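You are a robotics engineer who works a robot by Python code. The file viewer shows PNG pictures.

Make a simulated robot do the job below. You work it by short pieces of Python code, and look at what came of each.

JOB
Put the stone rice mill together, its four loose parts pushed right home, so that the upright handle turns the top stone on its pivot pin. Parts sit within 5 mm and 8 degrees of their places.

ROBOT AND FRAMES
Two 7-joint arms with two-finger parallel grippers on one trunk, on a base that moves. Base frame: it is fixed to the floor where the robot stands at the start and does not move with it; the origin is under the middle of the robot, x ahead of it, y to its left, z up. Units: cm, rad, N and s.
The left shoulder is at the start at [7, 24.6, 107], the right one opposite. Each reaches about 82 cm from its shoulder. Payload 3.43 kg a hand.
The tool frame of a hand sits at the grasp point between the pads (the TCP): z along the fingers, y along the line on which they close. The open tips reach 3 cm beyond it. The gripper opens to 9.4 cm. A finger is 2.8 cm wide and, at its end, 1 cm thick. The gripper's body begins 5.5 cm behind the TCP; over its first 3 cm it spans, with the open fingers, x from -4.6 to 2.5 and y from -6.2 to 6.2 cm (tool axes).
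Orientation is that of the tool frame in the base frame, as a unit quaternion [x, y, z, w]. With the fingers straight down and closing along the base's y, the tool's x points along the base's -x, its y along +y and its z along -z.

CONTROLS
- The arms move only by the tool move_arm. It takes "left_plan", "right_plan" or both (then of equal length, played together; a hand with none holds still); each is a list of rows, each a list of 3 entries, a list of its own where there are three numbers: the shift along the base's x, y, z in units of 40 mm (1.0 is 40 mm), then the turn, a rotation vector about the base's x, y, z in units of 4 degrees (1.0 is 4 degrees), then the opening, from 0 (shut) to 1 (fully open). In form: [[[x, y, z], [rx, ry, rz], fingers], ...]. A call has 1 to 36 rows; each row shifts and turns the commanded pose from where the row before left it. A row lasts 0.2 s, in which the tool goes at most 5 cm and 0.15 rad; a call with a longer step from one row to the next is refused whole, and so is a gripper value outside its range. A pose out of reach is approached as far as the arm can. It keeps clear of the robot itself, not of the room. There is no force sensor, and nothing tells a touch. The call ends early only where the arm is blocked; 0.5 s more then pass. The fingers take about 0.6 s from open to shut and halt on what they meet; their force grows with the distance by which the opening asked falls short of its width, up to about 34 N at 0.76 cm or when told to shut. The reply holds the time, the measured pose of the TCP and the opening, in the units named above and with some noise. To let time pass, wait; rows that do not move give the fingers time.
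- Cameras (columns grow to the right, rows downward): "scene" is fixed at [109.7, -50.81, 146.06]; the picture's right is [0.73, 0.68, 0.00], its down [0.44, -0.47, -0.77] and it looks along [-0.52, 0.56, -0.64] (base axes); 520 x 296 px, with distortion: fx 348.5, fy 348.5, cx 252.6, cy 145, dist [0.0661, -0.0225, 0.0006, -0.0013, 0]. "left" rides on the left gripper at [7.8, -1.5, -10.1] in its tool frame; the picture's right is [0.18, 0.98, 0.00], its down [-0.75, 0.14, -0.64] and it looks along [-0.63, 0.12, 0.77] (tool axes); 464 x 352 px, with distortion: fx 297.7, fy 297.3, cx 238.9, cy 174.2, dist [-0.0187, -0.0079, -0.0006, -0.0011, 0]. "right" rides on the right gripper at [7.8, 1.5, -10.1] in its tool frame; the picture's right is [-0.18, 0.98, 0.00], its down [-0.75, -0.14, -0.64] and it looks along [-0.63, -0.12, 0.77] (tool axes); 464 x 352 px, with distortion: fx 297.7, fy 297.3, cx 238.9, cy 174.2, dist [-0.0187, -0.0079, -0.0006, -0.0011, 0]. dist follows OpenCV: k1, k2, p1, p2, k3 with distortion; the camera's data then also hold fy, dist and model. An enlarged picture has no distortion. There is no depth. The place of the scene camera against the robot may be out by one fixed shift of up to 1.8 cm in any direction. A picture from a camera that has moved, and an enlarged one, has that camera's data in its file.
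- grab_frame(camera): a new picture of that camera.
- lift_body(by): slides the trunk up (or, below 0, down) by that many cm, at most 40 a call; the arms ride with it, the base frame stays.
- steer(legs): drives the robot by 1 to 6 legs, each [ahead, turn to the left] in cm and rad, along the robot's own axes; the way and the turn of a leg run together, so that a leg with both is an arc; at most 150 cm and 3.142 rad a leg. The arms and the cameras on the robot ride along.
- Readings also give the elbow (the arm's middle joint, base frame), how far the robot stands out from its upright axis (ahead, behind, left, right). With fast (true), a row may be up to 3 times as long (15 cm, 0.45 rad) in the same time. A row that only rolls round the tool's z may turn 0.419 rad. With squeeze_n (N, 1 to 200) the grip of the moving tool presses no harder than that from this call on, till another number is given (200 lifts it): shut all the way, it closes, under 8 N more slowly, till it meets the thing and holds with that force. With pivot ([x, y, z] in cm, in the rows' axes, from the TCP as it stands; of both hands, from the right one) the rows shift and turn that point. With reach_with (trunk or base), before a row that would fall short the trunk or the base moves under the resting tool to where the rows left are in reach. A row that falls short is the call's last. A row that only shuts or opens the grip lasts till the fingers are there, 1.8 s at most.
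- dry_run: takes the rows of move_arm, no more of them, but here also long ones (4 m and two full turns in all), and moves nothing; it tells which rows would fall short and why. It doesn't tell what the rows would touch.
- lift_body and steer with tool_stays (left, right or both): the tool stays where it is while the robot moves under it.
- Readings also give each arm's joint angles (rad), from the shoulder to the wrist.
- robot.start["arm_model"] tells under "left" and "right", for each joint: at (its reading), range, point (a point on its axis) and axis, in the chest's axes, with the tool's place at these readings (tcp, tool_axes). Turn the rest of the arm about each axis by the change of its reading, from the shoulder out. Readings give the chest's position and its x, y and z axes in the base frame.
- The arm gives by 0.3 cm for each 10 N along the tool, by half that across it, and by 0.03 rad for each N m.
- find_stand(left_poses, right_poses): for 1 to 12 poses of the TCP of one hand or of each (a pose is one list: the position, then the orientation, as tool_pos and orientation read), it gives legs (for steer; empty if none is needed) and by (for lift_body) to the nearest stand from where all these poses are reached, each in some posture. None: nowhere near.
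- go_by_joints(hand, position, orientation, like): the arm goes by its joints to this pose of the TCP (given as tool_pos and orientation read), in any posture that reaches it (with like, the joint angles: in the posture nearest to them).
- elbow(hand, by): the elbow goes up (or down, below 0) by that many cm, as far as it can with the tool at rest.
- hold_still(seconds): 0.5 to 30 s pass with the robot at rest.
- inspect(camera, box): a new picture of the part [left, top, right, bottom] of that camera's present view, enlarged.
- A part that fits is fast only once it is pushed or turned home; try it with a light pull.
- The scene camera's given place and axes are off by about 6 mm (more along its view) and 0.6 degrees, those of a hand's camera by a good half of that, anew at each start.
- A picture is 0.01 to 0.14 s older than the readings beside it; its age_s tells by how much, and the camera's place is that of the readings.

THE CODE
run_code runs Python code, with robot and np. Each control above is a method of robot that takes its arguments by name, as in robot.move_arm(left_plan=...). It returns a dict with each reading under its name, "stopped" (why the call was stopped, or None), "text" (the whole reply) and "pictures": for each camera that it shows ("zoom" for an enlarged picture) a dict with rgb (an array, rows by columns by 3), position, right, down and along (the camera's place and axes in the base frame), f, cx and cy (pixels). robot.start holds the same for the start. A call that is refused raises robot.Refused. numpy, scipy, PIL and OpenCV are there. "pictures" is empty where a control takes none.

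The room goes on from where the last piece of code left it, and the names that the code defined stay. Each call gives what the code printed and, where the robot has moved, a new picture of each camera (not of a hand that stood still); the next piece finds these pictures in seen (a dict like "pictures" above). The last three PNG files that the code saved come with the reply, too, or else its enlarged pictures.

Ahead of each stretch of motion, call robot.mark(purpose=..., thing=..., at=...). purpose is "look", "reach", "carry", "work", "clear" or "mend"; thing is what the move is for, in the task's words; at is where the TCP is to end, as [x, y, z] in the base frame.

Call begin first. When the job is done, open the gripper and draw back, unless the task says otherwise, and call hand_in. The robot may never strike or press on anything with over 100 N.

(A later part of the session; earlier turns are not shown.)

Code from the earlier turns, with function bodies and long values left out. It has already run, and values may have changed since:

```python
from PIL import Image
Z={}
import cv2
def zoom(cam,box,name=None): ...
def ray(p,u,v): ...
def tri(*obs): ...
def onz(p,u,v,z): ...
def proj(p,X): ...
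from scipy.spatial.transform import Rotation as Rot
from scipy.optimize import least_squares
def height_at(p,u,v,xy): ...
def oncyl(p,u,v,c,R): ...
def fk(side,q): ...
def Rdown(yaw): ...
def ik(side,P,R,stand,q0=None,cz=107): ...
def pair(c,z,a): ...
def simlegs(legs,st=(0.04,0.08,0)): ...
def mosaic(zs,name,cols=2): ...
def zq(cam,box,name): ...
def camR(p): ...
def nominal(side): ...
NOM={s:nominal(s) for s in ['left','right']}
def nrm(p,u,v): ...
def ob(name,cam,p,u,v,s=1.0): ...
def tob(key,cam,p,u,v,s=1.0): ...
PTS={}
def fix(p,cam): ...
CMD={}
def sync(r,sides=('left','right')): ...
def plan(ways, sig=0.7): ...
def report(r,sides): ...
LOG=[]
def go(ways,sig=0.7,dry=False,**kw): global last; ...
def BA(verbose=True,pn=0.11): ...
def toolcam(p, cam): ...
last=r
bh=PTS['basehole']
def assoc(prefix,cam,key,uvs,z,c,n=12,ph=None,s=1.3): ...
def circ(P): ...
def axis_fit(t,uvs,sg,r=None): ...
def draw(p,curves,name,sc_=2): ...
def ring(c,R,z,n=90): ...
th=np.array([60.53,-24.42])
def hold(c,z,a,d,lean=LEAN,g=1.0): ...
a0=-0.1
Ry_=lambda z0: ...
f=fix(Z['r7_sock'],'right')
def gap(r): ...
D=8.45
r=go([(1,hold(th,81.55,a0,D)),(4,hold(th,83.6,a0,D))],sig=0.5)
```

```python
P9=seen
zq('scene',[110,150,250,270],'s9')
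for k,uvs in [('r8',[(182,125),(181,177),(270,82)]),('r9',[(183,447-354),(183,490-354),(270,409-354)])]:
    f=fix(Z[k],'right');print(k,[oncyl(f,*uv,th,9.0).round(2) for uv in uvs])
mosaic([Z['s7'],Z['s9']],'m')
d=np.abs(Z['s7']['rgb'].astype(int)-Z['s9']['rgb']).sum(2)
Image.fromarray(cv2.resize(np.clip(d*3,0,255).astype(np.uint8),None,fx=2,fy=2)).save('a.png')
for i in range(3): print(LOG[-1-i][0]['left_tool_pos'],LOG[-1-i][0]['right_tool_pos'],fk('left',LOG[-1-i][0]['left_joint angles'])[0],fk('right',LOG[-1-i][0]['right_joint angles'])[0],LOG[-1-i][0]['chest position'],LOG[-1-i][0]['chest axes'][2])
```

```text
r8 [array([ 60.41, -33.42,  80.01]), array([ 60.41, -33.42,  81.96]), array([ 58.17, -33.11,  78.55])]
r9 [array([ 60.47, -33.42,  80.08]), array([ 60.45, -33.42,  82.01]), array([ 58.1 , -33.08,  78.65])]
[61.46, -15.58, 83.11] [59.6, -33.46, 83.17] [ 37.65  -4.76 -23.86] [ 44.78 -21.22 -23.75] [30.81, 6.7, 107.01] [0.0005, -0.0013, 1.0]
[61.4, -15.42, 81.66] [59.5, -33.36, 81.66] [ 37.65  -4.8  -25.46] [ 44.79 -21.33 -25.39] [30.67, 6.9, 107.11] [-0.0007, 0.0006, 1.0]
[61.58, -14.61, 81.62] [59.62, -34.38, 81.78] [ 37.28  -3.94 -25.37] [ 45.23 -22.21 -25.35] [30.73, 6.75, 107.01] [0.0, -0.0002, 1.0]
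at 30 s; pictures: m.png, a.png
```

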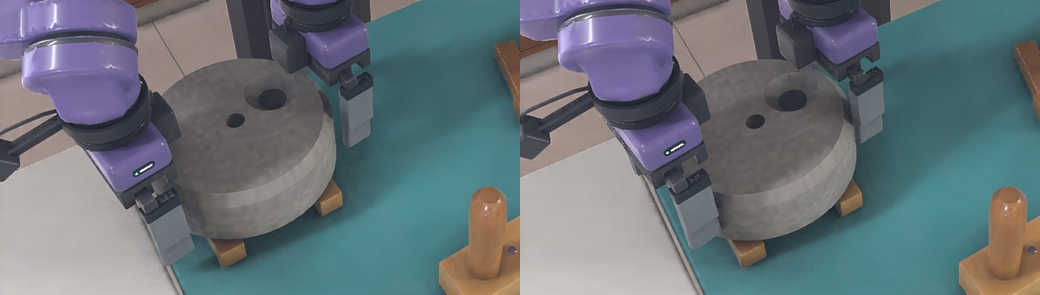

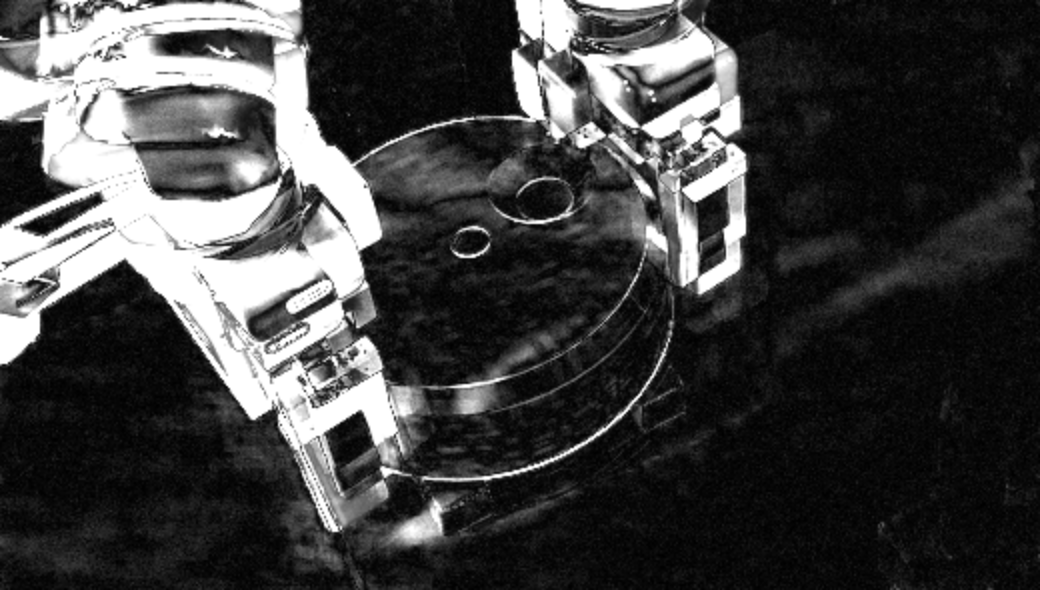

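```python
robot.mark(purpose='mend',thing='top stone',at=[59.7,-33.3,84.5])
D=8.08;LEAN2=np.radians(3.3)
r=go([(3,hold(th,83.6,a0,D,LEAN2))],sig=0);gap(r)
robot.mark(purpose='carry',thing='top stone',at=[78.9,19.3,88.6])
r=go([(4,hold(th,85.3,a0,D,LEAN2))],sig=0.5);gap(r)
zq('right',[140,90,380,250],'r10');zq('left',[105,90,345,250],'l10')
mosaic([Z['r9'],Z['l9'],Z['r10'],Z['l10']],'m')
```

```text
left pos [ 61.48 -15.55  83.11] err [ 0.14  0.83 -0.49] rot [ 2.32 -0.12 -0.11] w 9.41 q [ 2.01  0.1   1.06  1.85 -0.89 -1.2   0.7 ]
right pos [ 59.58 -33.49  83.22] err [-0.14 -1.03 -0.38] rot [-2.24  0.03  0.21] w 9.39 q [ 1.84  0.98  1.13  2.03 -1.06 -1.55 -0.53]
t 31.0 stopped None chest [30.8, 6.72, 107.0]
TCP distance 18.04 by joints 17.92 commanded 16.16
left pos [ 61.62 -15.7   84.55] err [ 0.28  0.68 -0.75] rot [ 2.64 -0.3  -0.18] w 9.41 q [ 2.05  0.1   1.08  1.85 -0.85 -1.23  0.7 ]
right pos [ 59.78 -33.55  84.74] err [ 0.06 -1.09 -0.56] rot [-1.82  0.42  0.06] w 9.4 q [ 1.88  0.99  1.13  2.03 -1.01 -1.58 -0.52]
t 32.6 stopped None chest [30.78, 6.81, 107.05]
TCP distance 17.95 by joints 18.04 commanded 16.16
at 33 s; pictures: scene, right, left, m.png
```

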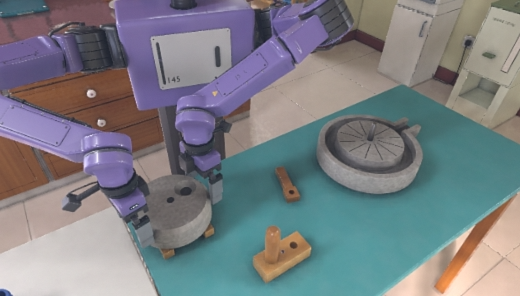

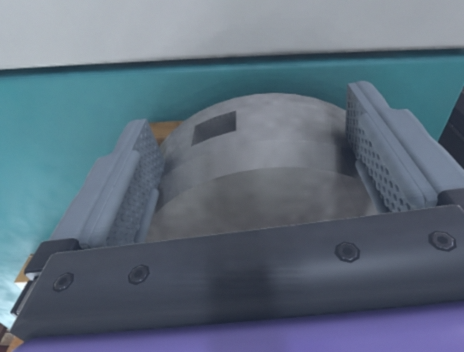

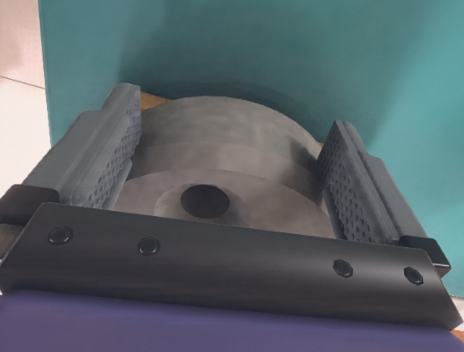

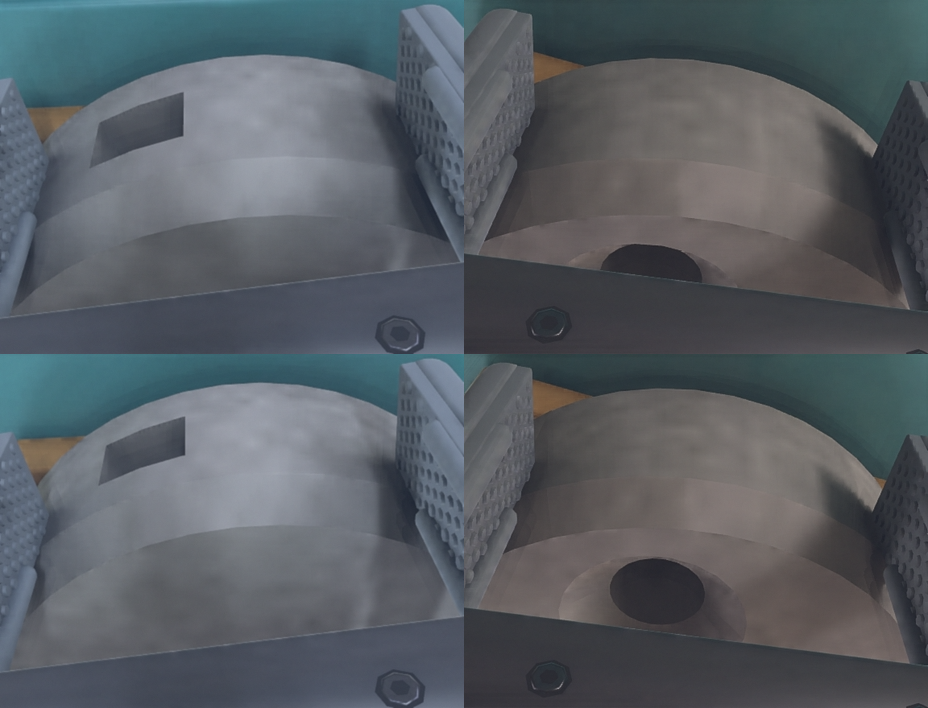

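```python
P10=seen
zq('scene',[110,150,250,270],'s10')
f=fix(Z['r10'],'right');print([oncyl(f,*uv,th,9.0).round(2) for uv in [(185,417-354),(185,455-354),(265,383-354)]])
mosaic([Z['s9'],Z['s10']],'m')
d=np.abs(Z['s10']['rgb'].astype(int)-Z['s9']['rgb']).sum(2)
Image.fromarray(cv2.resize(np.clip(d*3,0,255).astype(np.uint8),None,fx=2,fy=2)).save('a.png')
for i in range(5): print(fk('left',LOG[-1-i][0]['left_joint angles'])[0],fk('right',LOG[-1-i][0]['right_joint angles'])[0],LOG[-1-i][1]['left']['p'][2],LOG[-1-i][0]['chest position'],LOG[-1-i][0]['chest axes'][2])
```

```text
[array([ 60.62, -33.42,  79.75]), array([ 60.61, -33.42,  81.73]), array([ 58.22, -33.12,  78.42])]
[ 37.65  -4.78 -22.35] [ 44.82 -21.33 -22.2 ] 85.3 [30.78, 6.81, 107.05] [0.0017, -0.002, 1.0]
[ 37.6   -4.78 -23.89] [ 44.73 -21.21 -23.72] 83.6 [30.8, 6.72, 107.0] [0.0005, -0.0011, 1.0]
[ 37.65  -4.76 -23.86] [ 44.78 -21.22 -23.75] 83.6 [30.81, 6.7, 107.01] [0.0005, -0.0013, 1.0]
[ 37.65  -4.8  -25.46] [ 44.79 -21.33 -25.39] 81.55 [30.67, 6.9, 107.11] [-0.0007, 0.0006, 1.0]
[ 37.28  -3.94 -25.37] [ 45.23 -22.21 -25.35] 81.6 [30.73, 6.75, 107.01] [0.0, -0.0002, 1.0]
at 33 s; pictures: m.png, a.png
```

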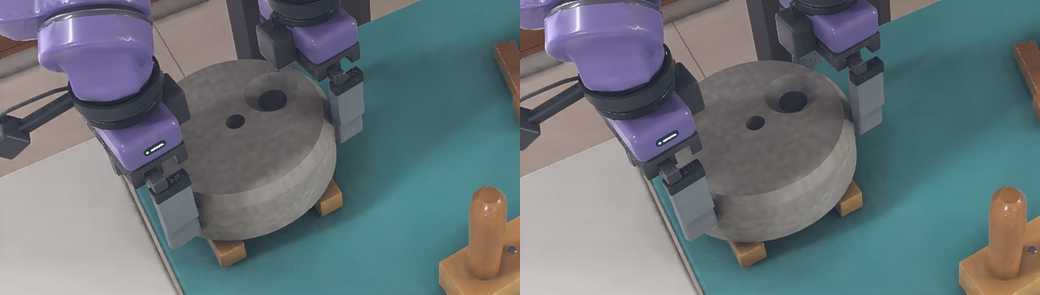

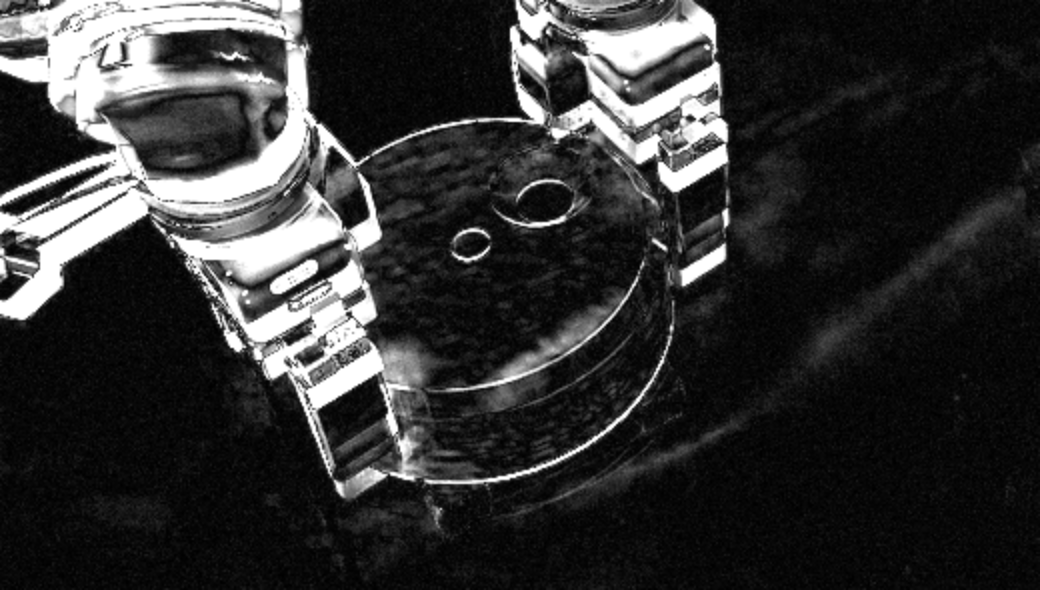

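```python
f=fix(Z['s_sock'],'scene')
b=onz(f,310,291,75.83);print('batten1 end bottom',b,onz(f,355,267,75.83),'top',height_at(f,303,266,b),height_at(f,351,242,onz(f,355,267,75.83)))
f=fix(Z['top'],'scene')
print('b1',onz(f,235,265,75.83),onz(f,258,253,75.83),'b2',onz(f,341,209,75.83),onz(f,364,197,75.83),height_at(f,362,182,onz(f,364,197,75.83)))
f=fix(Z['r_top'],'right')
print('near ends bottom',[onz(f,*uv,75.83) for uv in [(129,31),(167,32),(288,36),(325,38)]])
print('near ends top',[onz(f,*uv,78.0) for uv in [(124,46),(163,46),(288,53),(327,55)]])
PHI=np.radians(28)
def cradle(c,zedge,a,out=0.0,press=0.0,L=1.0,phi=PHI,g=1.0):
    # zedge: height of the stone's lower outer edge; out: radial clearance; press: preload along the tool's -x
    s=7.675-L*np.sin(phi)+3*np.sin(phi)+1.4*np.cos(phi)+out-press*np.cos(phi)
    z=zedge-L*np.cos(phi)+3*np.cos(phi)-1.4*np.sin(phi)+press*np.sin(phi)
    return hold(c,z,a,s,phi,g)
stand=tuple(last['robot x, y, heading']);print(stand)
for nm,c,z,a,st in [('pick',th,78.5,-0.2,stand),('up',th,92,-0.2,stand),('over',bh,92,-0.4,(30.7,6.7,0.05)),('set',bh,84,-0.4,(30.7,6.7,0.05)),('set2',bh,84,-0.3,(30.7,6.7,0.15))]:
    H=cradle(c,z,a)
    for s in H:
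        q,e,mg=ik(s,H[s][0],H[s][1],st,q0=last[s+'_joint angles']);print(nm,s,H[s][0],q,round(e,2),round(mg,2))
```

```text
batten1 end bottom [ 67.33 -32.31  75.83] [ 67.83 -30.17  75.83] top [ 67.33 -32.3   77.84] [ 67.87 -30.09  77.78]
b1 [ 67.35 -32.19  75.83] [ 67.84 -30.2   75.83] b2 [ 69.62 -22.59  75.83] [ 70.16 -20.38  75.83] [ 70.14 -20.4   78.  ]
near ends bottom [array([ 50.88, -28.56,  75.83]), array([ 51.39, -26.23,  75.83]), array([ 53.08, -18.78,  75.83]), array([ 53.65, -16.5 ,  75.83])]
near ends top [array([ 50.81, -28.51,  78.  ]), array([ 51.25, -26.18,  78.  ]), array([ 53.12, -18.8 ,  78.  ]), array([ 53.7 , -16.48,  78.  ])]
(30.67, 6.61, -0.503)
pick left [ 62.49 -14.77  79.61] [ 1.77  0.46  1.06  2.11 -1.68 -0.78  0.71] 0.0 0.4
pick right [ 58.57 -34.07  79.61] [ 1.64  1.15  1.19  1.89 -0.79 -1.29 -0.97] 0.0 0.63
up left [ 62.49 -14.77  93.11] [ 2.08  0.54  1.21  2.17 -1.15 -0.93  0.56] 0.0 0.35
up right [ 58.57 -34.07  93.11] [ 1.92  1.2   1.26  1.94 -0.52 -1.61 -0.73] 0.0 0.57
over left [87.06 36.35 93.11] [ 1.7   0.8   1.44  1.15 -0.33 -1.99 -1.01] 0.0 0.88
over right [79.39 18.21 93.11] [ 1.91  0.29  1.29  1.68 -1.09 -1.04  0.52] 0.0 0.69
set left [87.06 36.35 85.11] [ 1.57  0.79  1.41  1.14 -0.45 -1.8  -1.17] 0.0 1.06
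set right [79.39 18.21 85.11] [ 1.71  0.28  1.28  1.67 -1.34 -0.98  0.56] 0.0 0.68
set2 left [86.13 36.69 85.11] [ 1.55  0.66  1.45  1.08 -0.48 -1.77 -1.11] 0.0 1.04
set2 right [80.31 17.87 85.11] [ 1.72  0.44  1.27  1.74 -1.31 -0.97  0.44] 0.0 0.78
at 33 s; pictures: none, as the robot has not moved
```

```python
th=np.array([60.62,-24.48]);a1=-0.22
W=[(2,hold(th,84.6,a0,9.3,np.radians(2))),(1,hold(th,84.2,a0,10.0,np.radians(3))),(6,cradle(th,78.55,a1,out=0.9))]
go(W,sig=0.6,dry=True)
robot.mark(purpose='mend',thing='top stone',at=[58.5,-34.1,79.6])
r=go(W,sig=0.6);gap(r)
P11=seen
zq('right',[140,70,380,250],'r11');zq('left',[105,70,345,250],'l11');zq('scene',[100,150,250,280],'s11')
mosaic([Z['r11'],Z['l11'],Z['s11']],'m')
```

```text
11 rows every row is in reach
left pos [ 63.09 -13.93  79.66] err [0.12 0.06 0.  ] rot [-0.08 -0.06 -0.09] w 9.29 q [ 1.86  0.45  0.98  2.12 -1.66 -0.68  0.67]
right pos [ 58.16 -34.99  79.74] err [-0.11 -0.02  0.08] rot [ 0.03  0.13 -0.01] w 9.39 q [ 1.64  1.18  1.19  1.87 -0.78 -1.3  -0.98]
t 35.2 stopped None chest [30.8, 6.85, 107.19]
TCP distance 21.63 by joints 21.68 commanded 21.5
at 35 s; pictures: scene, right, left, m.png
```

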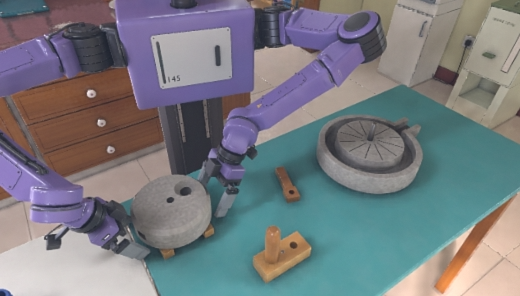

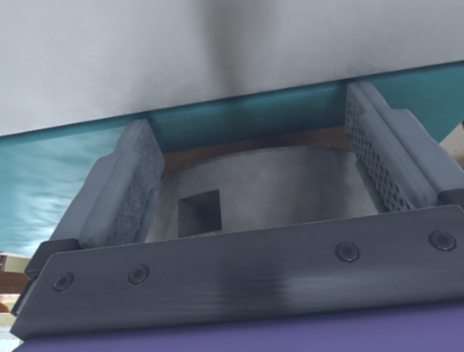

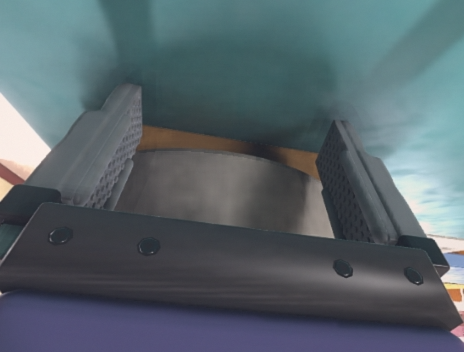

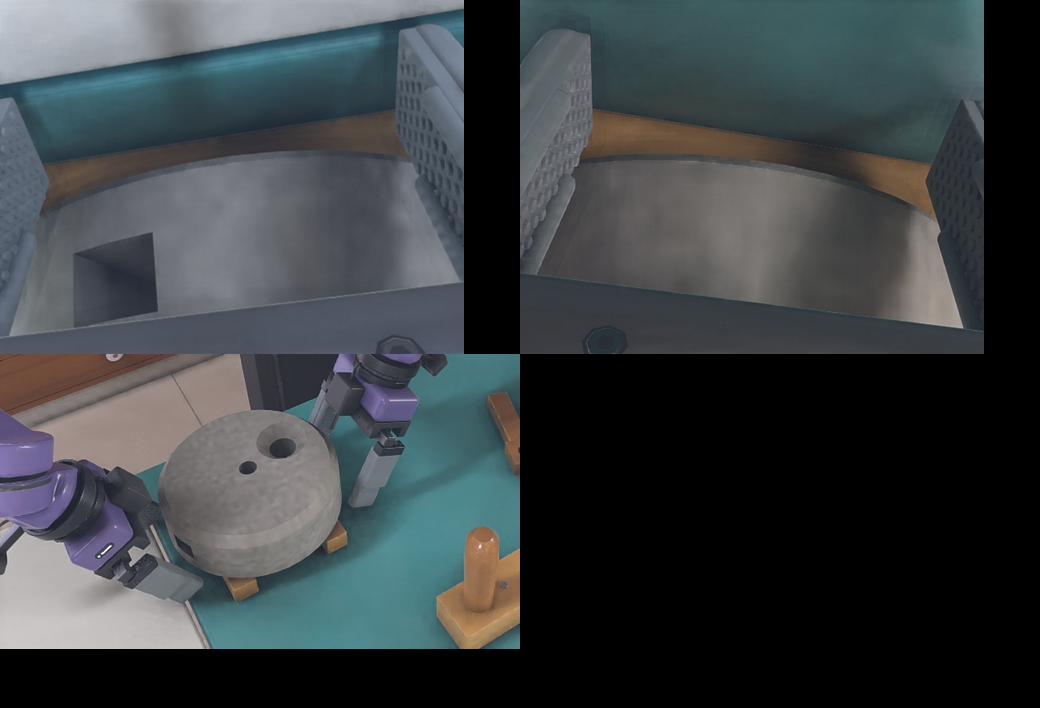

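```python
cs=onz(fix(Z['s11'],'scene'),247.5,114,83.94);c0=onz(fix(Z['top'],'scene'),246.5,104.5,83.94);print('centre',cs,c0)
th=np.array([60.53,-24.45])+(cs-c0)[:2];print(th)
print([oncyl(fix(Z['r11'],'right'),*uv,th,9.0).round(2) for uv in [(100,187),(200,164),(300,155),(390,160)]])
print([oncyl(fix(Z['l11'],'left'),*uv,th,9.0).round(2) for uv in [(80,162),(160,161),(260,171),(340,190),(400,214)]])
print(Z['r11']['position'],Z['l11']['position'])
for s in ['left','right']: print(CMD[s]['p']+CMD[s]['R']@NOM[s][0])
```

```text
centre [ 60.78 -24.7   83.94] [ 60.54 -24.42  83.94]
[ 60.77 -24.73]
[array([ 61.91, -33.66,  78.33]), array([ 59.08, -33.57,  78.38]), array([ 56.71, -32.76,  78.43]), array([ 54.65, -31.33,  78.51])]
[array([ 58.17, -16.11,  78.35]), array([ 60.5 , -15.73,  78.37]), array([ 63.14, -16.05,  78.34]), array([ 65.31, -16.96,  78.35]), array([ 67.19, -18.42,  78.36])]
[ 54.38 -46.02  84.91] [64.25 -2.31 84.85]
[64.04 -2.31 84.91]
[ 54.27 -45.99  84.91]
at 35 s; pictures: none, as the robot has not moved
```

```python
ZE=78.4;PR=0.72;OUT=-0.1
cc=th.copy()
robot.mark(purpose='carry',thing='top stone',at=[79.4,18.2,85.2])
W=[(2.5,cradle(cc,ZE,a1,out=OUT)),(2.5,cradle(cc,ZE,a1,out=OUT,press=PR)),(3,cradle(cc,ZE+1.6,a1,out=OUT,press=PR))]
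r=go(W,sig=0.5);gap(r)
P12=seen
zq('right',[140,70,380,250],'r12');zq('left',[105,70,345,250],'l12');zq('scene',[100,150,250,280],'s12')
mosaic([Z['r12'],Z['l12'],Z['s11'],Z['s12']],'m')
```

```text
left pos [ 62.91 -15.37  80.61] err [ 0.15  0.47 -0.84] rot [ 2.21 -0.26 -0.54] w 9.41 q [ 1.9   0.39  1.    2.08 -1.52 -0.71  0.61]
right pos [ 58.7  -34.51  80.61] err [-0.08 -0.89 -0.84] rot [-1.56  0.96  0.07] w 9.39 q [ 1.68  1.16  1.18  1.9  -0.8  -1.32 -0.92]
t 37.8 stopped None chest [30.97, 6.63, 107.17]
TCP distance 19.6 by joints 19.7 commanded 18.23
at 38 s; pictures: scene, right, left, m.png
```

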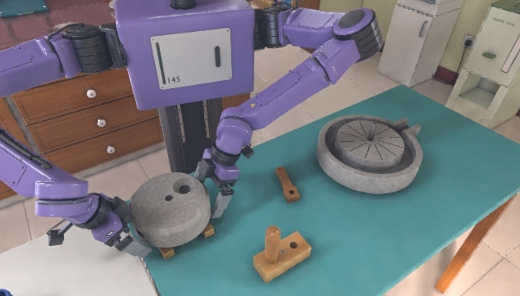

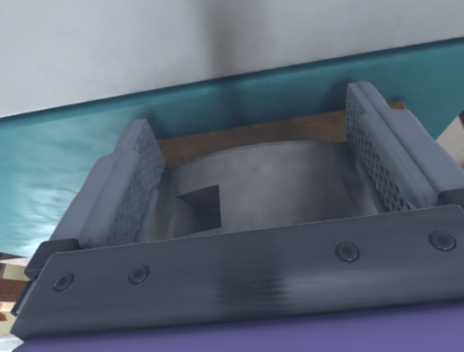

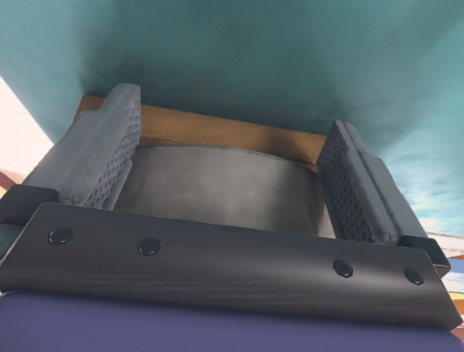

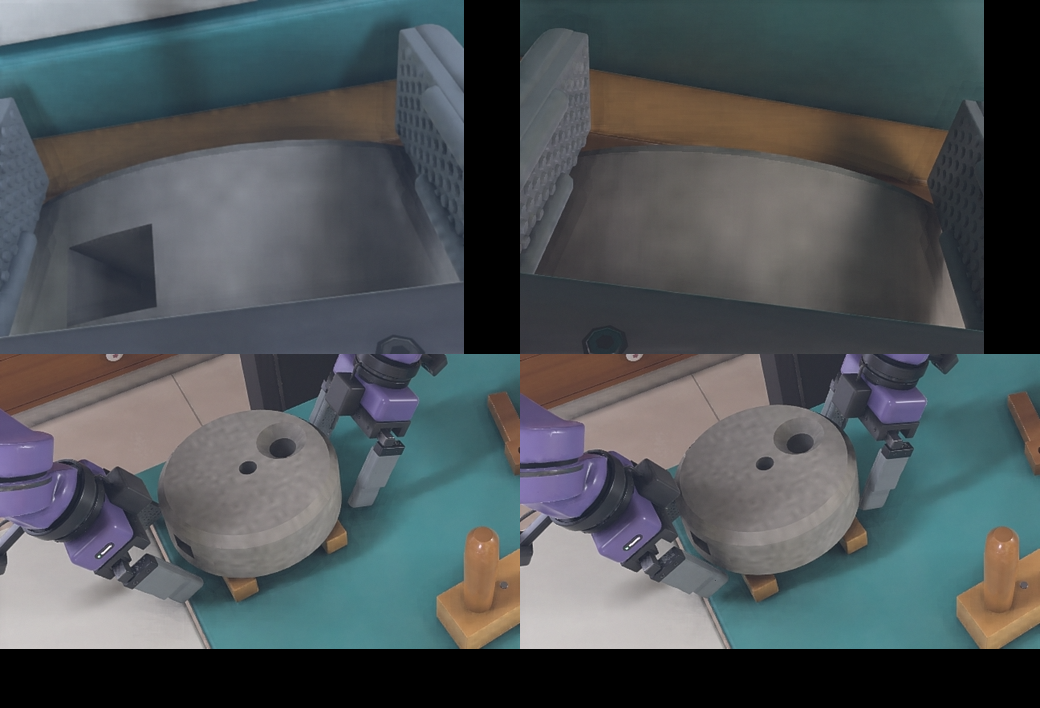

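```python
from scipy.ndimage import map_coordinates,gaussian_filter
def find_edges(p,C,T,win,sign=0,sg=1.0,thr=0.6):
    # C: model points, T: neighbours along the curve; returns image points of the strongest edge along the normal
    im=np.stack([gaussian_filter(p['rgb'][...,k].astype(float),sg) for k in range(3)],-1)
    a=proj(p,C);b=proj(p,T);t=b-a;t/=np.linalg.norm(t,axis=1)[:,None];n=np.c_[-t[:,1],t[:,0]]
    s=np.arange(-win-1,win+1.01,0.25);out=[];H,Wd=im.shape[:2]
    for i in range(len(a)):
        if not(win<a[i,0]<Wd-win and win<a[i,1]<H-win): continue
        prof=np.mean([np.stack([map_coordinates(im[...,k],[a[i,1]+s*n[i,1]+o*t[i,1],a[i,0]+s*n[i,0]+o*t[i,0]],order=1,mode='nearest') for k in range(3)],-1) for o in(-2,-1,0,1,2)],0)
        g=(prof[8:]-prof[:-8])/2;m=np.linalg.norm(g,axis=1) if sign==0 else sign*g.mean(1)
        j=m.argmax()
        if m[j]>thr and 0<j<len(m)-1: out.append((i,a[i]+s[j+4]*n[i],n[i]))
    return out
def sring(v,R,z,ang):
    M=Rot.from_rotvec([v[3],v[4],0]).as_matrix()
    return v[:3]+np.c_[R*np.cos(ang),R*np.sin(ang),np.full(len(ang),z)]@M.T
def fit_stone(v0,items,wins=(9,4,2.5),prior=None,show=None):
    # v: centre of the lower outer edge circle, tilt about x and y; items: (picture,R,z,deg0,deg1,n,sign,weight)
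    v=np.array(v0,float)
    for win in wins:
        E=[]
        for p,R,z,d0,d1,n,sign,w in items:
            ang=np.radians(np.linspace(d0,d1,n));e=find_edges(p,sring(v,R,z,ang),sring(v,R,z,ang+0.01),win,sign)
            if e: E.append((p,R,z,ang[[k[0] for k in e]],np.array([k[1] for k in e]),np.array([k[2] for k in e]),w))
        def f(x):
            o=[w*((proj(p,sring(x,R,z,a))-uv)*nn).sum(1) for p,R,z,a,uv,nn,w in E]
            if prior is not None: o.append((x-np.array(v0))/np.array(prior))
            return np.concatenate(o)
        s=least_squares(f,v,loss='cauchy',f_scale=0.7);v=s.x
    if show:
        ims={}
        for p,R,z,a,uv,nn,w in E:
            im=ims.setdefault(id(p),p['rgb'].copy())
            for q in uv: cv2.circle(im,(int(round(q[0])),int(round(q[1]))),1,(0,255,0),-1)
            for q in proj(p,sring(v,R,z,a)): im[int(np.clip(round(q[1]),0,im.shape[0]-1)),int(np.clip(round(q[0]),0,im.shape[1]-1))]=(255,0,0)
        mosaic([dict(rgb=i) for i in ims.values()],show)
    return v,np.median(np.abs(s.fun)).round(2)
def items_for(kr,kl,ks,a):
    d=np.degrees(a);it=[]
    if kr: f=fix(Z[kr],'right');it+=[(f,8.6,-0.4,-90+d-28,-90+d+28,30,0,1)]
    if kl: f=fix(Z[kl],'left');it+=[(f,8.6,-0.4,90+d-28,90+d+28,30,0,1)]
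    if ks: f=fix(Z[ks],'scene');it+=[(f,0.95,5.55,0,345,24,0,1),(f,8.2,5.55,110,200,25,0,1),(f,9.0,0,-75,20,25,0,1)]
    return it
v11,e=fit_stone([60.77,-24.73,78.39,0,0],items_for('r11','l11','s11',a1),wins=(5,3,2),show='a');print(v11[:3],np.degrees(v11[3:]),e)
v12,e=fit_stone([60.8,-24.9,79.1,0,0],items_for('r12','l12','s12',a1),show='b');print(v12[:3],np.degrees(v12[3:]),e)
```

```text
[ 60.74 -24.65  78.4 ] [-0.13  0.49] 0.23
[ 60.75 -24.83  79.27] [1.37 0.53] 0.29
at 38 s; pictures: a.png, b.png
```

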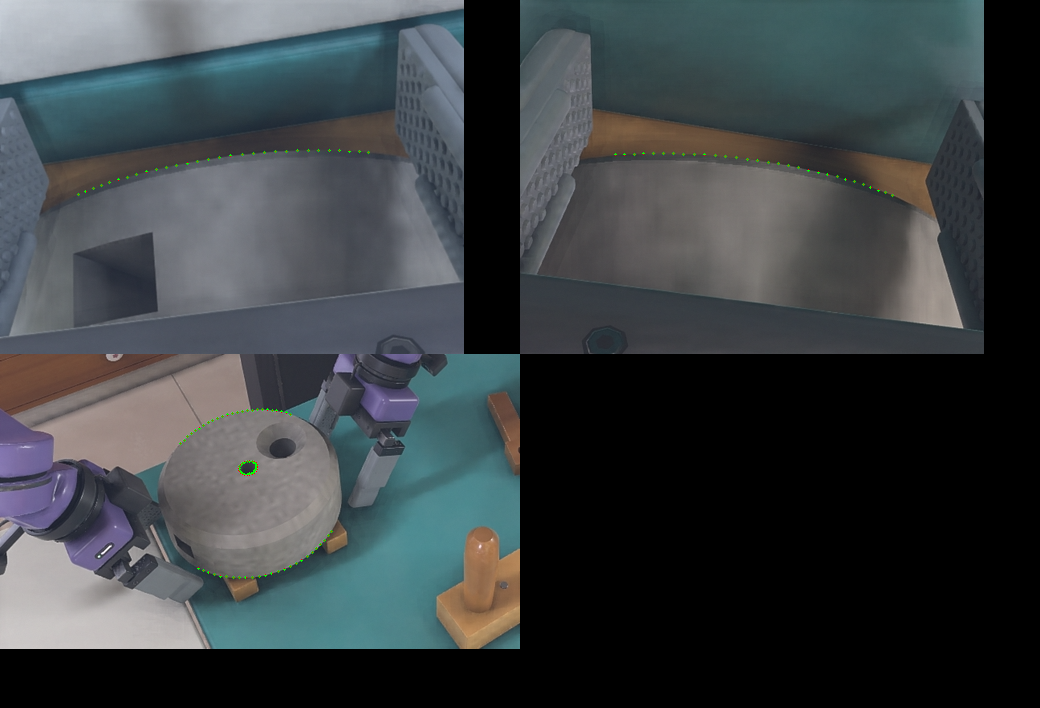

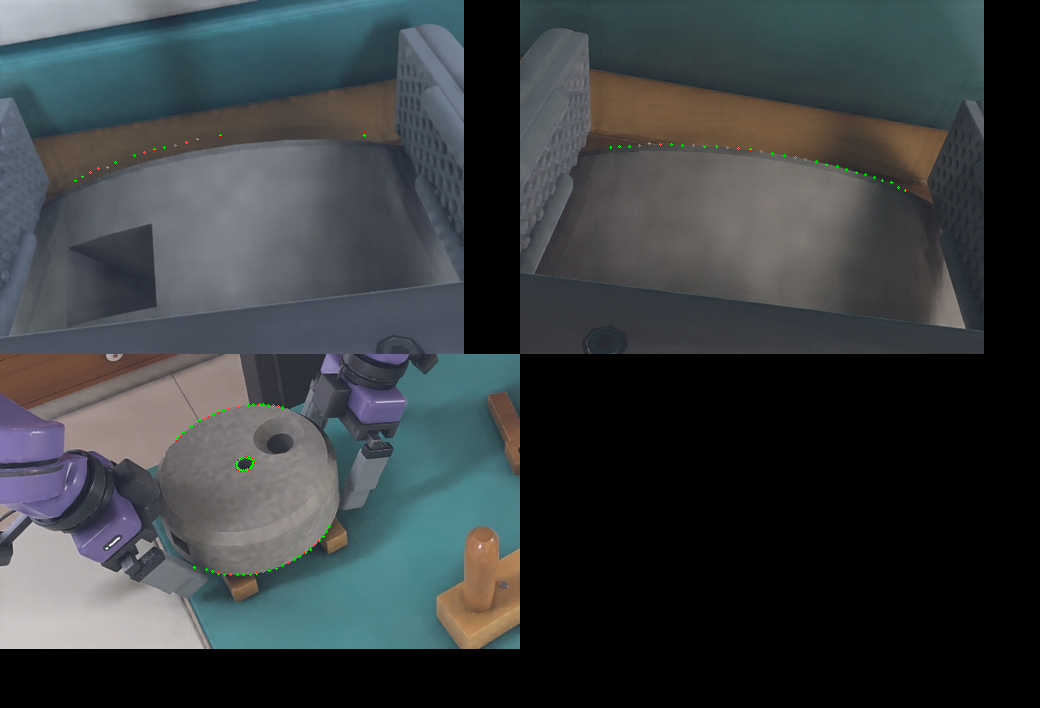

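```python
v12,e=fit_stone([60.8,-24.85,79.4,0,0],items_for('r12','l12','s12',a1),wins=(12,5,3,2),show='b');print(v12[:3],np.degrees(v12[3:]),e)
def tip_ext(v,p,cam):
    # how far the finger's inner edge reaches past the stone's edge, from this hand's own camera
    Rt=camR(p)@NOM[cam][1].T;pt_=p['position']-Rt@NOM[cam][0]
    C=(sring(v,9.0,0,np.linspace(0,2*np.pi,2000))-pt_)@Rt;out=[]
    for y in(-4.7,4.7):
        k=np.argmin(np.abs(C[:,1]-y)+(C[:,0]<-6)*100);out.append(C[k])
    return np.array(out)
print(tip_ext(v12,Z['r12'],'right'),tip_ext(v12,Z['l12'],'left'))
```

```text
[ 60.87 -24.9   79.41] [0.13 0.32] 0.27
[[-1.43 -4.7   2.04]
 [-1.41  4.71  2.09]] [[-1.54 -4.69  1.99]
 [-1.41  4.7   1.91]]
at 38 s; pictures: b.png
```

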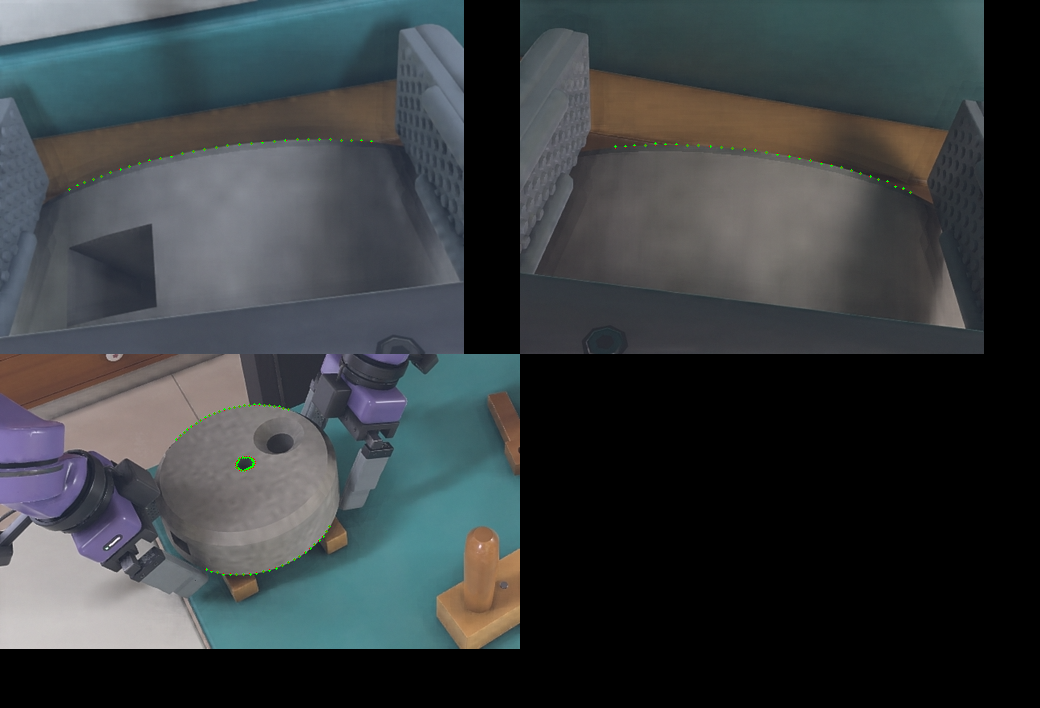

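```python
def steer_turn(ang):
    global last,cc,a1
    b0=np.array(last['robot x, y, heading']);r=robot.steer(legs=[[0,ang]]);b1=np.array(r['robot x, y, heading'])
    Rz=Rot.from_euler('z',b1[2]-b0[2]).as_matrix()
    for s in CMD:
        CMD[s]['p']=Rz@(CMD[s]['p']-np.r_[b0[:2],0])+np.r_[b1[:2],0];CMD[s]['R']=Rz@CMD[s]['R']
    cc=Rz[:2,:2]@(cc-b0[:2])+b1[:2];a1+=b1[2]-b0[2];last=r
    print(b0,b1,r['robot x, y, heading']);report(r,['left','right']);gap(r);return r
print(last['robot x, y, heading'])
r=steer_turn(0.03)
```

```text
[30.67, 6.61, -0.503]
[30.67  6.61 -0.5 ] [30.65  6.68 -0.47] [30.65, 6.68, -0.47]
left pos [ 63.59 -14.24  80.55] err [ 0.13  0.45 -0.9 ] rot [ 2.21 -0.04 -0.7 ] w 9.41 q [ 1.9   0.39  1.    2.08 -1.52 -0.71  0.61]
right pos [ 59.96 -33.56  80.63] err [-0.11 -0.95 -0.82] rot [-1.42  0.74 -0.09] w 9.39 q [ 1.68  1.16  1.18  1.9  -0.8  -1.32 -0.92]
t 38.8 stopped None chest [30.96, 6.59, 107.17]
TCP distance 19.66 by joints 19.7 commanded 18.23
at 39 s; pictures: scene, right, left
```

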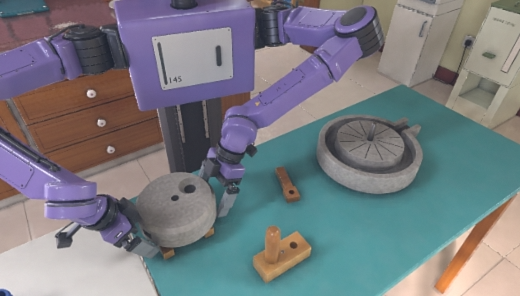

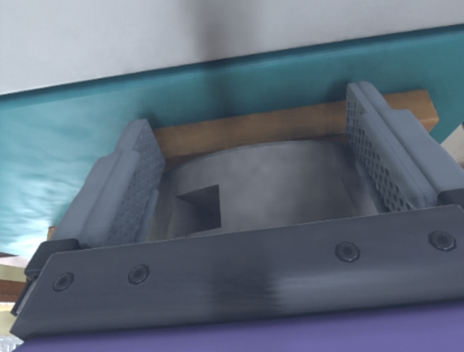

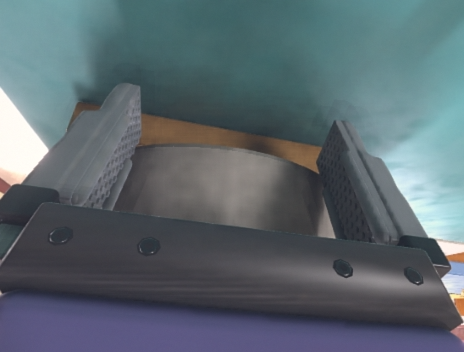

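```python
ZC=ZE+1.6
def sm(x): x=np.clip(x,0,1);return x*x*(3-2*x)
def pair_path(c1,z1,a2,n,press=None,xy_from=0.0,z_from=0.0):
    P0=PR if press is None else press;W=[]
    for i in range(1,n+1):
        u=i/n;k=sm((u-xy_from)/(1-xy_from));kz=sm((u-z_from)/(1-z_from))
        W.append((1,cradle(cc+k*(np.array(c1)-cc),ZC+kz*(z1-ZC),a1+k*(a2-a1),out=OUT,press=PR+(P0-PR)*min(1,i/2))))
    return W
def pair_go(c1,z1,a2,n,press=None,dry=False,**kw):
    global cc,ZC,a1,PR
    W=pair_path(c1,z1,a2,n,press,**kw)
    if dry: return go(W,sig=0,dry=True)
    r=go(W,sig=0);cc=np.array(c1,float);ZC=z1;a1=a2;PR=PR if press is None else press;gap(r);return r
print(cc,a1,cradle(cc,ZC,a1,out=OUT,press=PR)['left'][0]-CMD['left']['p'])
pair_go([65.5,-18.0],92.6,-0.45,14,press=0.8,xy_from=0.25,dry=True)
r=pair_go([65.5,-18.0],92.6,-0.45,14,press=0.8,xy_from=0.25)
zq('right',[140,70,380,250],'r13');zq('left',[105,70,345,250],'l13')
mosaic([Z['r12'],Z['l12'],Z['r13'],Z['l13']],'m')
```

```text
[ 61.77 -23.65] -0.18699999999999997 [0. 0. 0.]
14 rows every row is in reach
left pos [69.94 -9.48 93.27] err [ 0.51  0.38 -0.81] rot [ 2.23 -0.33 -0.56] w 9.41 q [ 2.02  0.73  1.21  2.05 -0.82 -1.11 -0.09]
right pos [ 61.46 -27.31  93.24] err [-0.11 -1.17 -0.84] rot [-1.73  1.27  0.06] w 9.4 q [ 1.98  1.15  1.23  2.11 -0.72 -1.38 -0.34]
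t 42.1 stopped None chest [30.93, 6.76, 107.06]
TCP distance 19.74 by joints 19.78 commanded 18.09
at 42 s; pictures: scene, right, left, m.png
```

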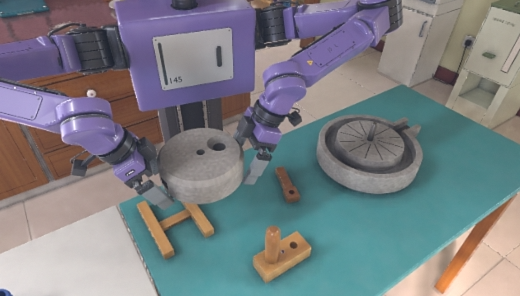

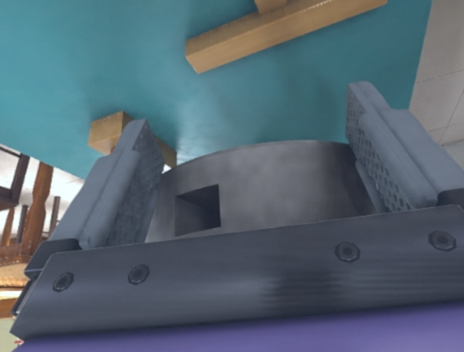

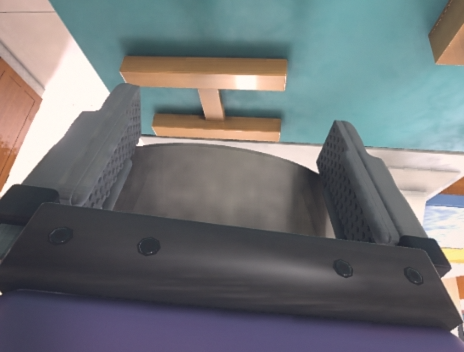

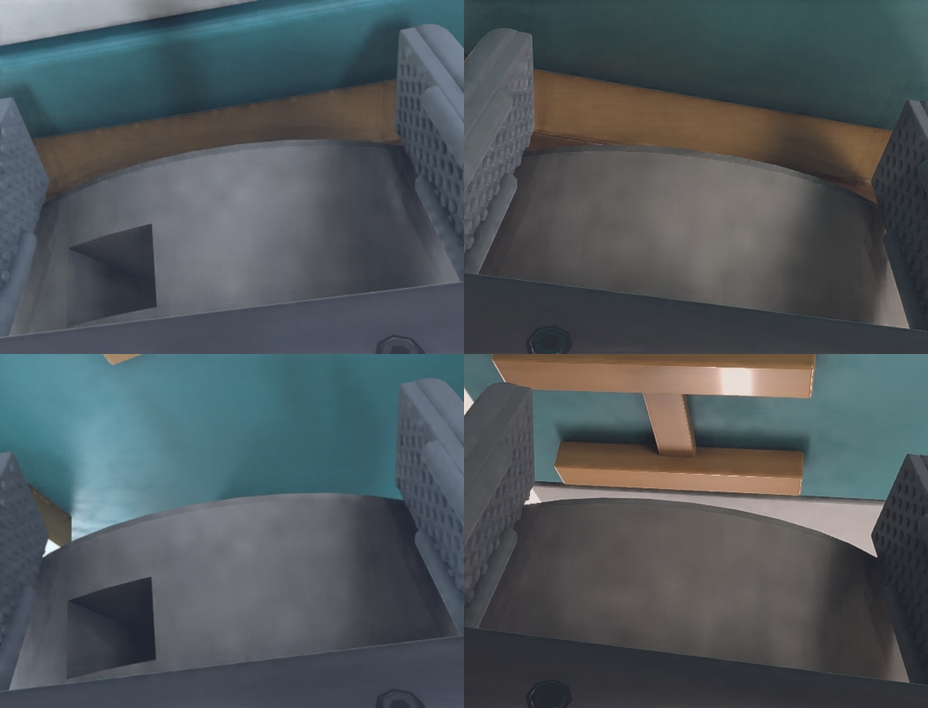

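```python
r=steer_turn(0.55)
print(cc,a1)
zq('right',[140,70,380,250],'r14');zq('left',[105,70,345,250],'l14')
mosaic([Z['r13'],Z['l13'],Z['r14'],Z['l14']],'m')
print('pin top',tri((fix(Z['l6_pin'],'left'),233,308),(fix(Z['s6_pin'],'scene'),259.5,129.5)),PTS['basehole'])
pair_go([83.1,27.3],92.4,-0.35,18,dry=True)
```

```text
[30.65  6.68 -0.47] [30.89  6.86  0.06] [30.89, 6.86, 0.061]
left pos [72.88 12.78 93.14] err [ 0.18  0.46 -0.94] rot [ 2.13  0.5  -0.43] w 9.41 q [ 2.02  0.73  1.2   2.06 -0.82 -1.11 -0.09]
right pos [74.65 -6.79 93.41] err [ 0.45 -1.09 -0.67] rot [-2.07 -0.06  0.18] w 9.4 q [ 1.98  1.15  1.23  2.12 -0.73 -1.38 -0.33]
t 49.1 stopped None chest [31.15, 6.86, 107.0]
TCP distance 19.65 by joints 19.76 commanded 18.09
[73.45  3.31] 0.08299999999999991
pin top (array([83.33, 26.88, 89.3 ]), [0.02, 0.02]) [83.27 27.18 83.58]
18 rows every row is in reach
at 49 s; pictures: scene, right, left, m.png
```

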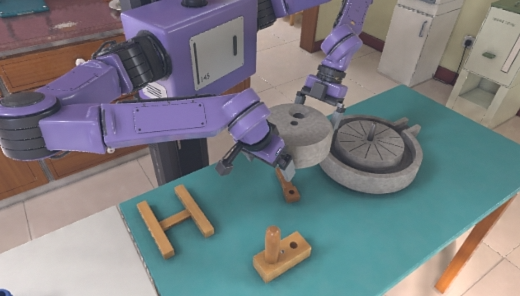

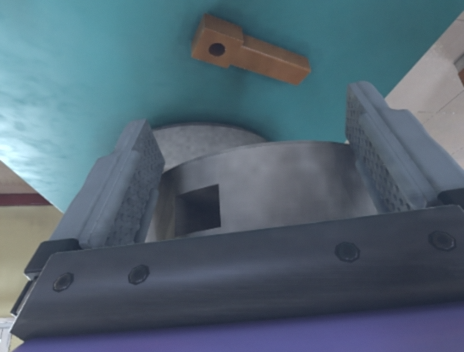

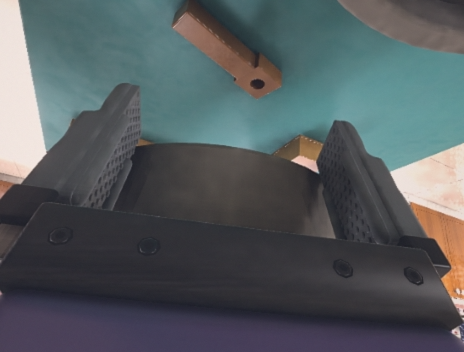

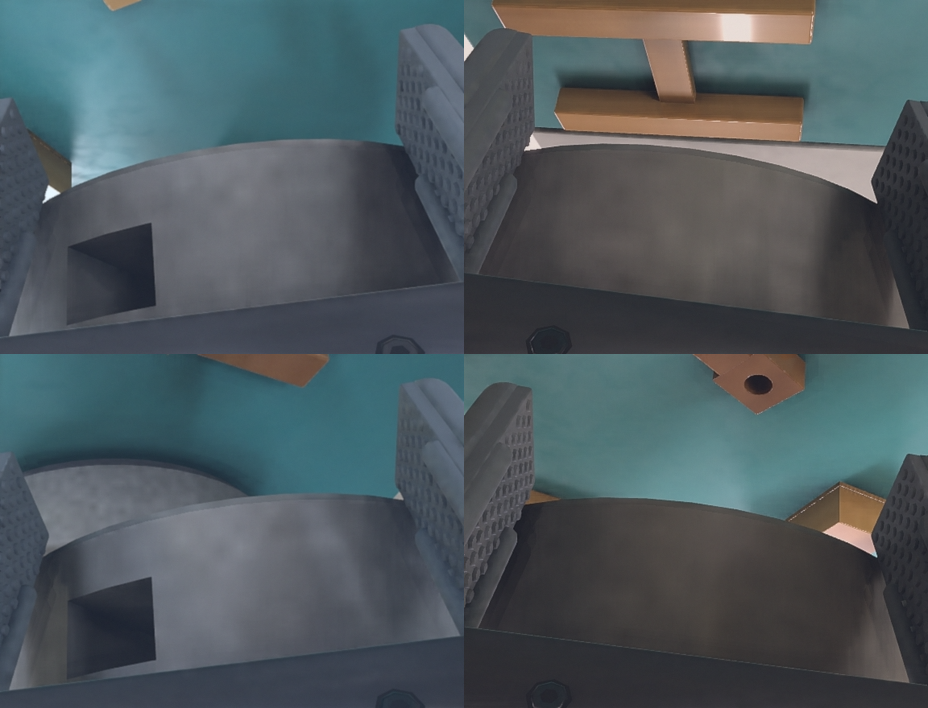

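```python
zq('right',[180,0,325,100],'r14_arm');zq('left',[160,0,300,110],'l14_arm')
mosaic([Z['r14_arm'],Z['l14_arm']],'a')
r=pair_go([83.0,27.4],91.5,-0.35,18,z_from=0.65)
P15=seen
zq('right',[110,10,380,220],'r15');zq('left',[100,10,370,220],'l15');zq('scene',[315,75,445,195],'s15')
mosaic([Z['r15'],Z['l15'],Z['s15']],'m')
```

```text
left pos [86.43 36.74 91.98] err [ 0.33  0.84 -1.  ] rot [ 1.94  0.01 -0.09] w 9.41 q [ 1.8   0.82  1.27  1.24 -0.34 -1.84 -1.03]
right pos [79.9  18.13 91.87] err [ 0.   -0.77 -1.11] rot [-2.3   0.93  0.46] w 9.4 q [ 1.98  0.27  1.2   1.66 -0.98 -0.99  0.39]
t 53.1 stopped None chest [31.24, 7.12, 106.98]
TCP distance 19.72 by joints 19.74 commanded 18.09
at 53 s; pictures: scene, right, left, a.png, m.png
```

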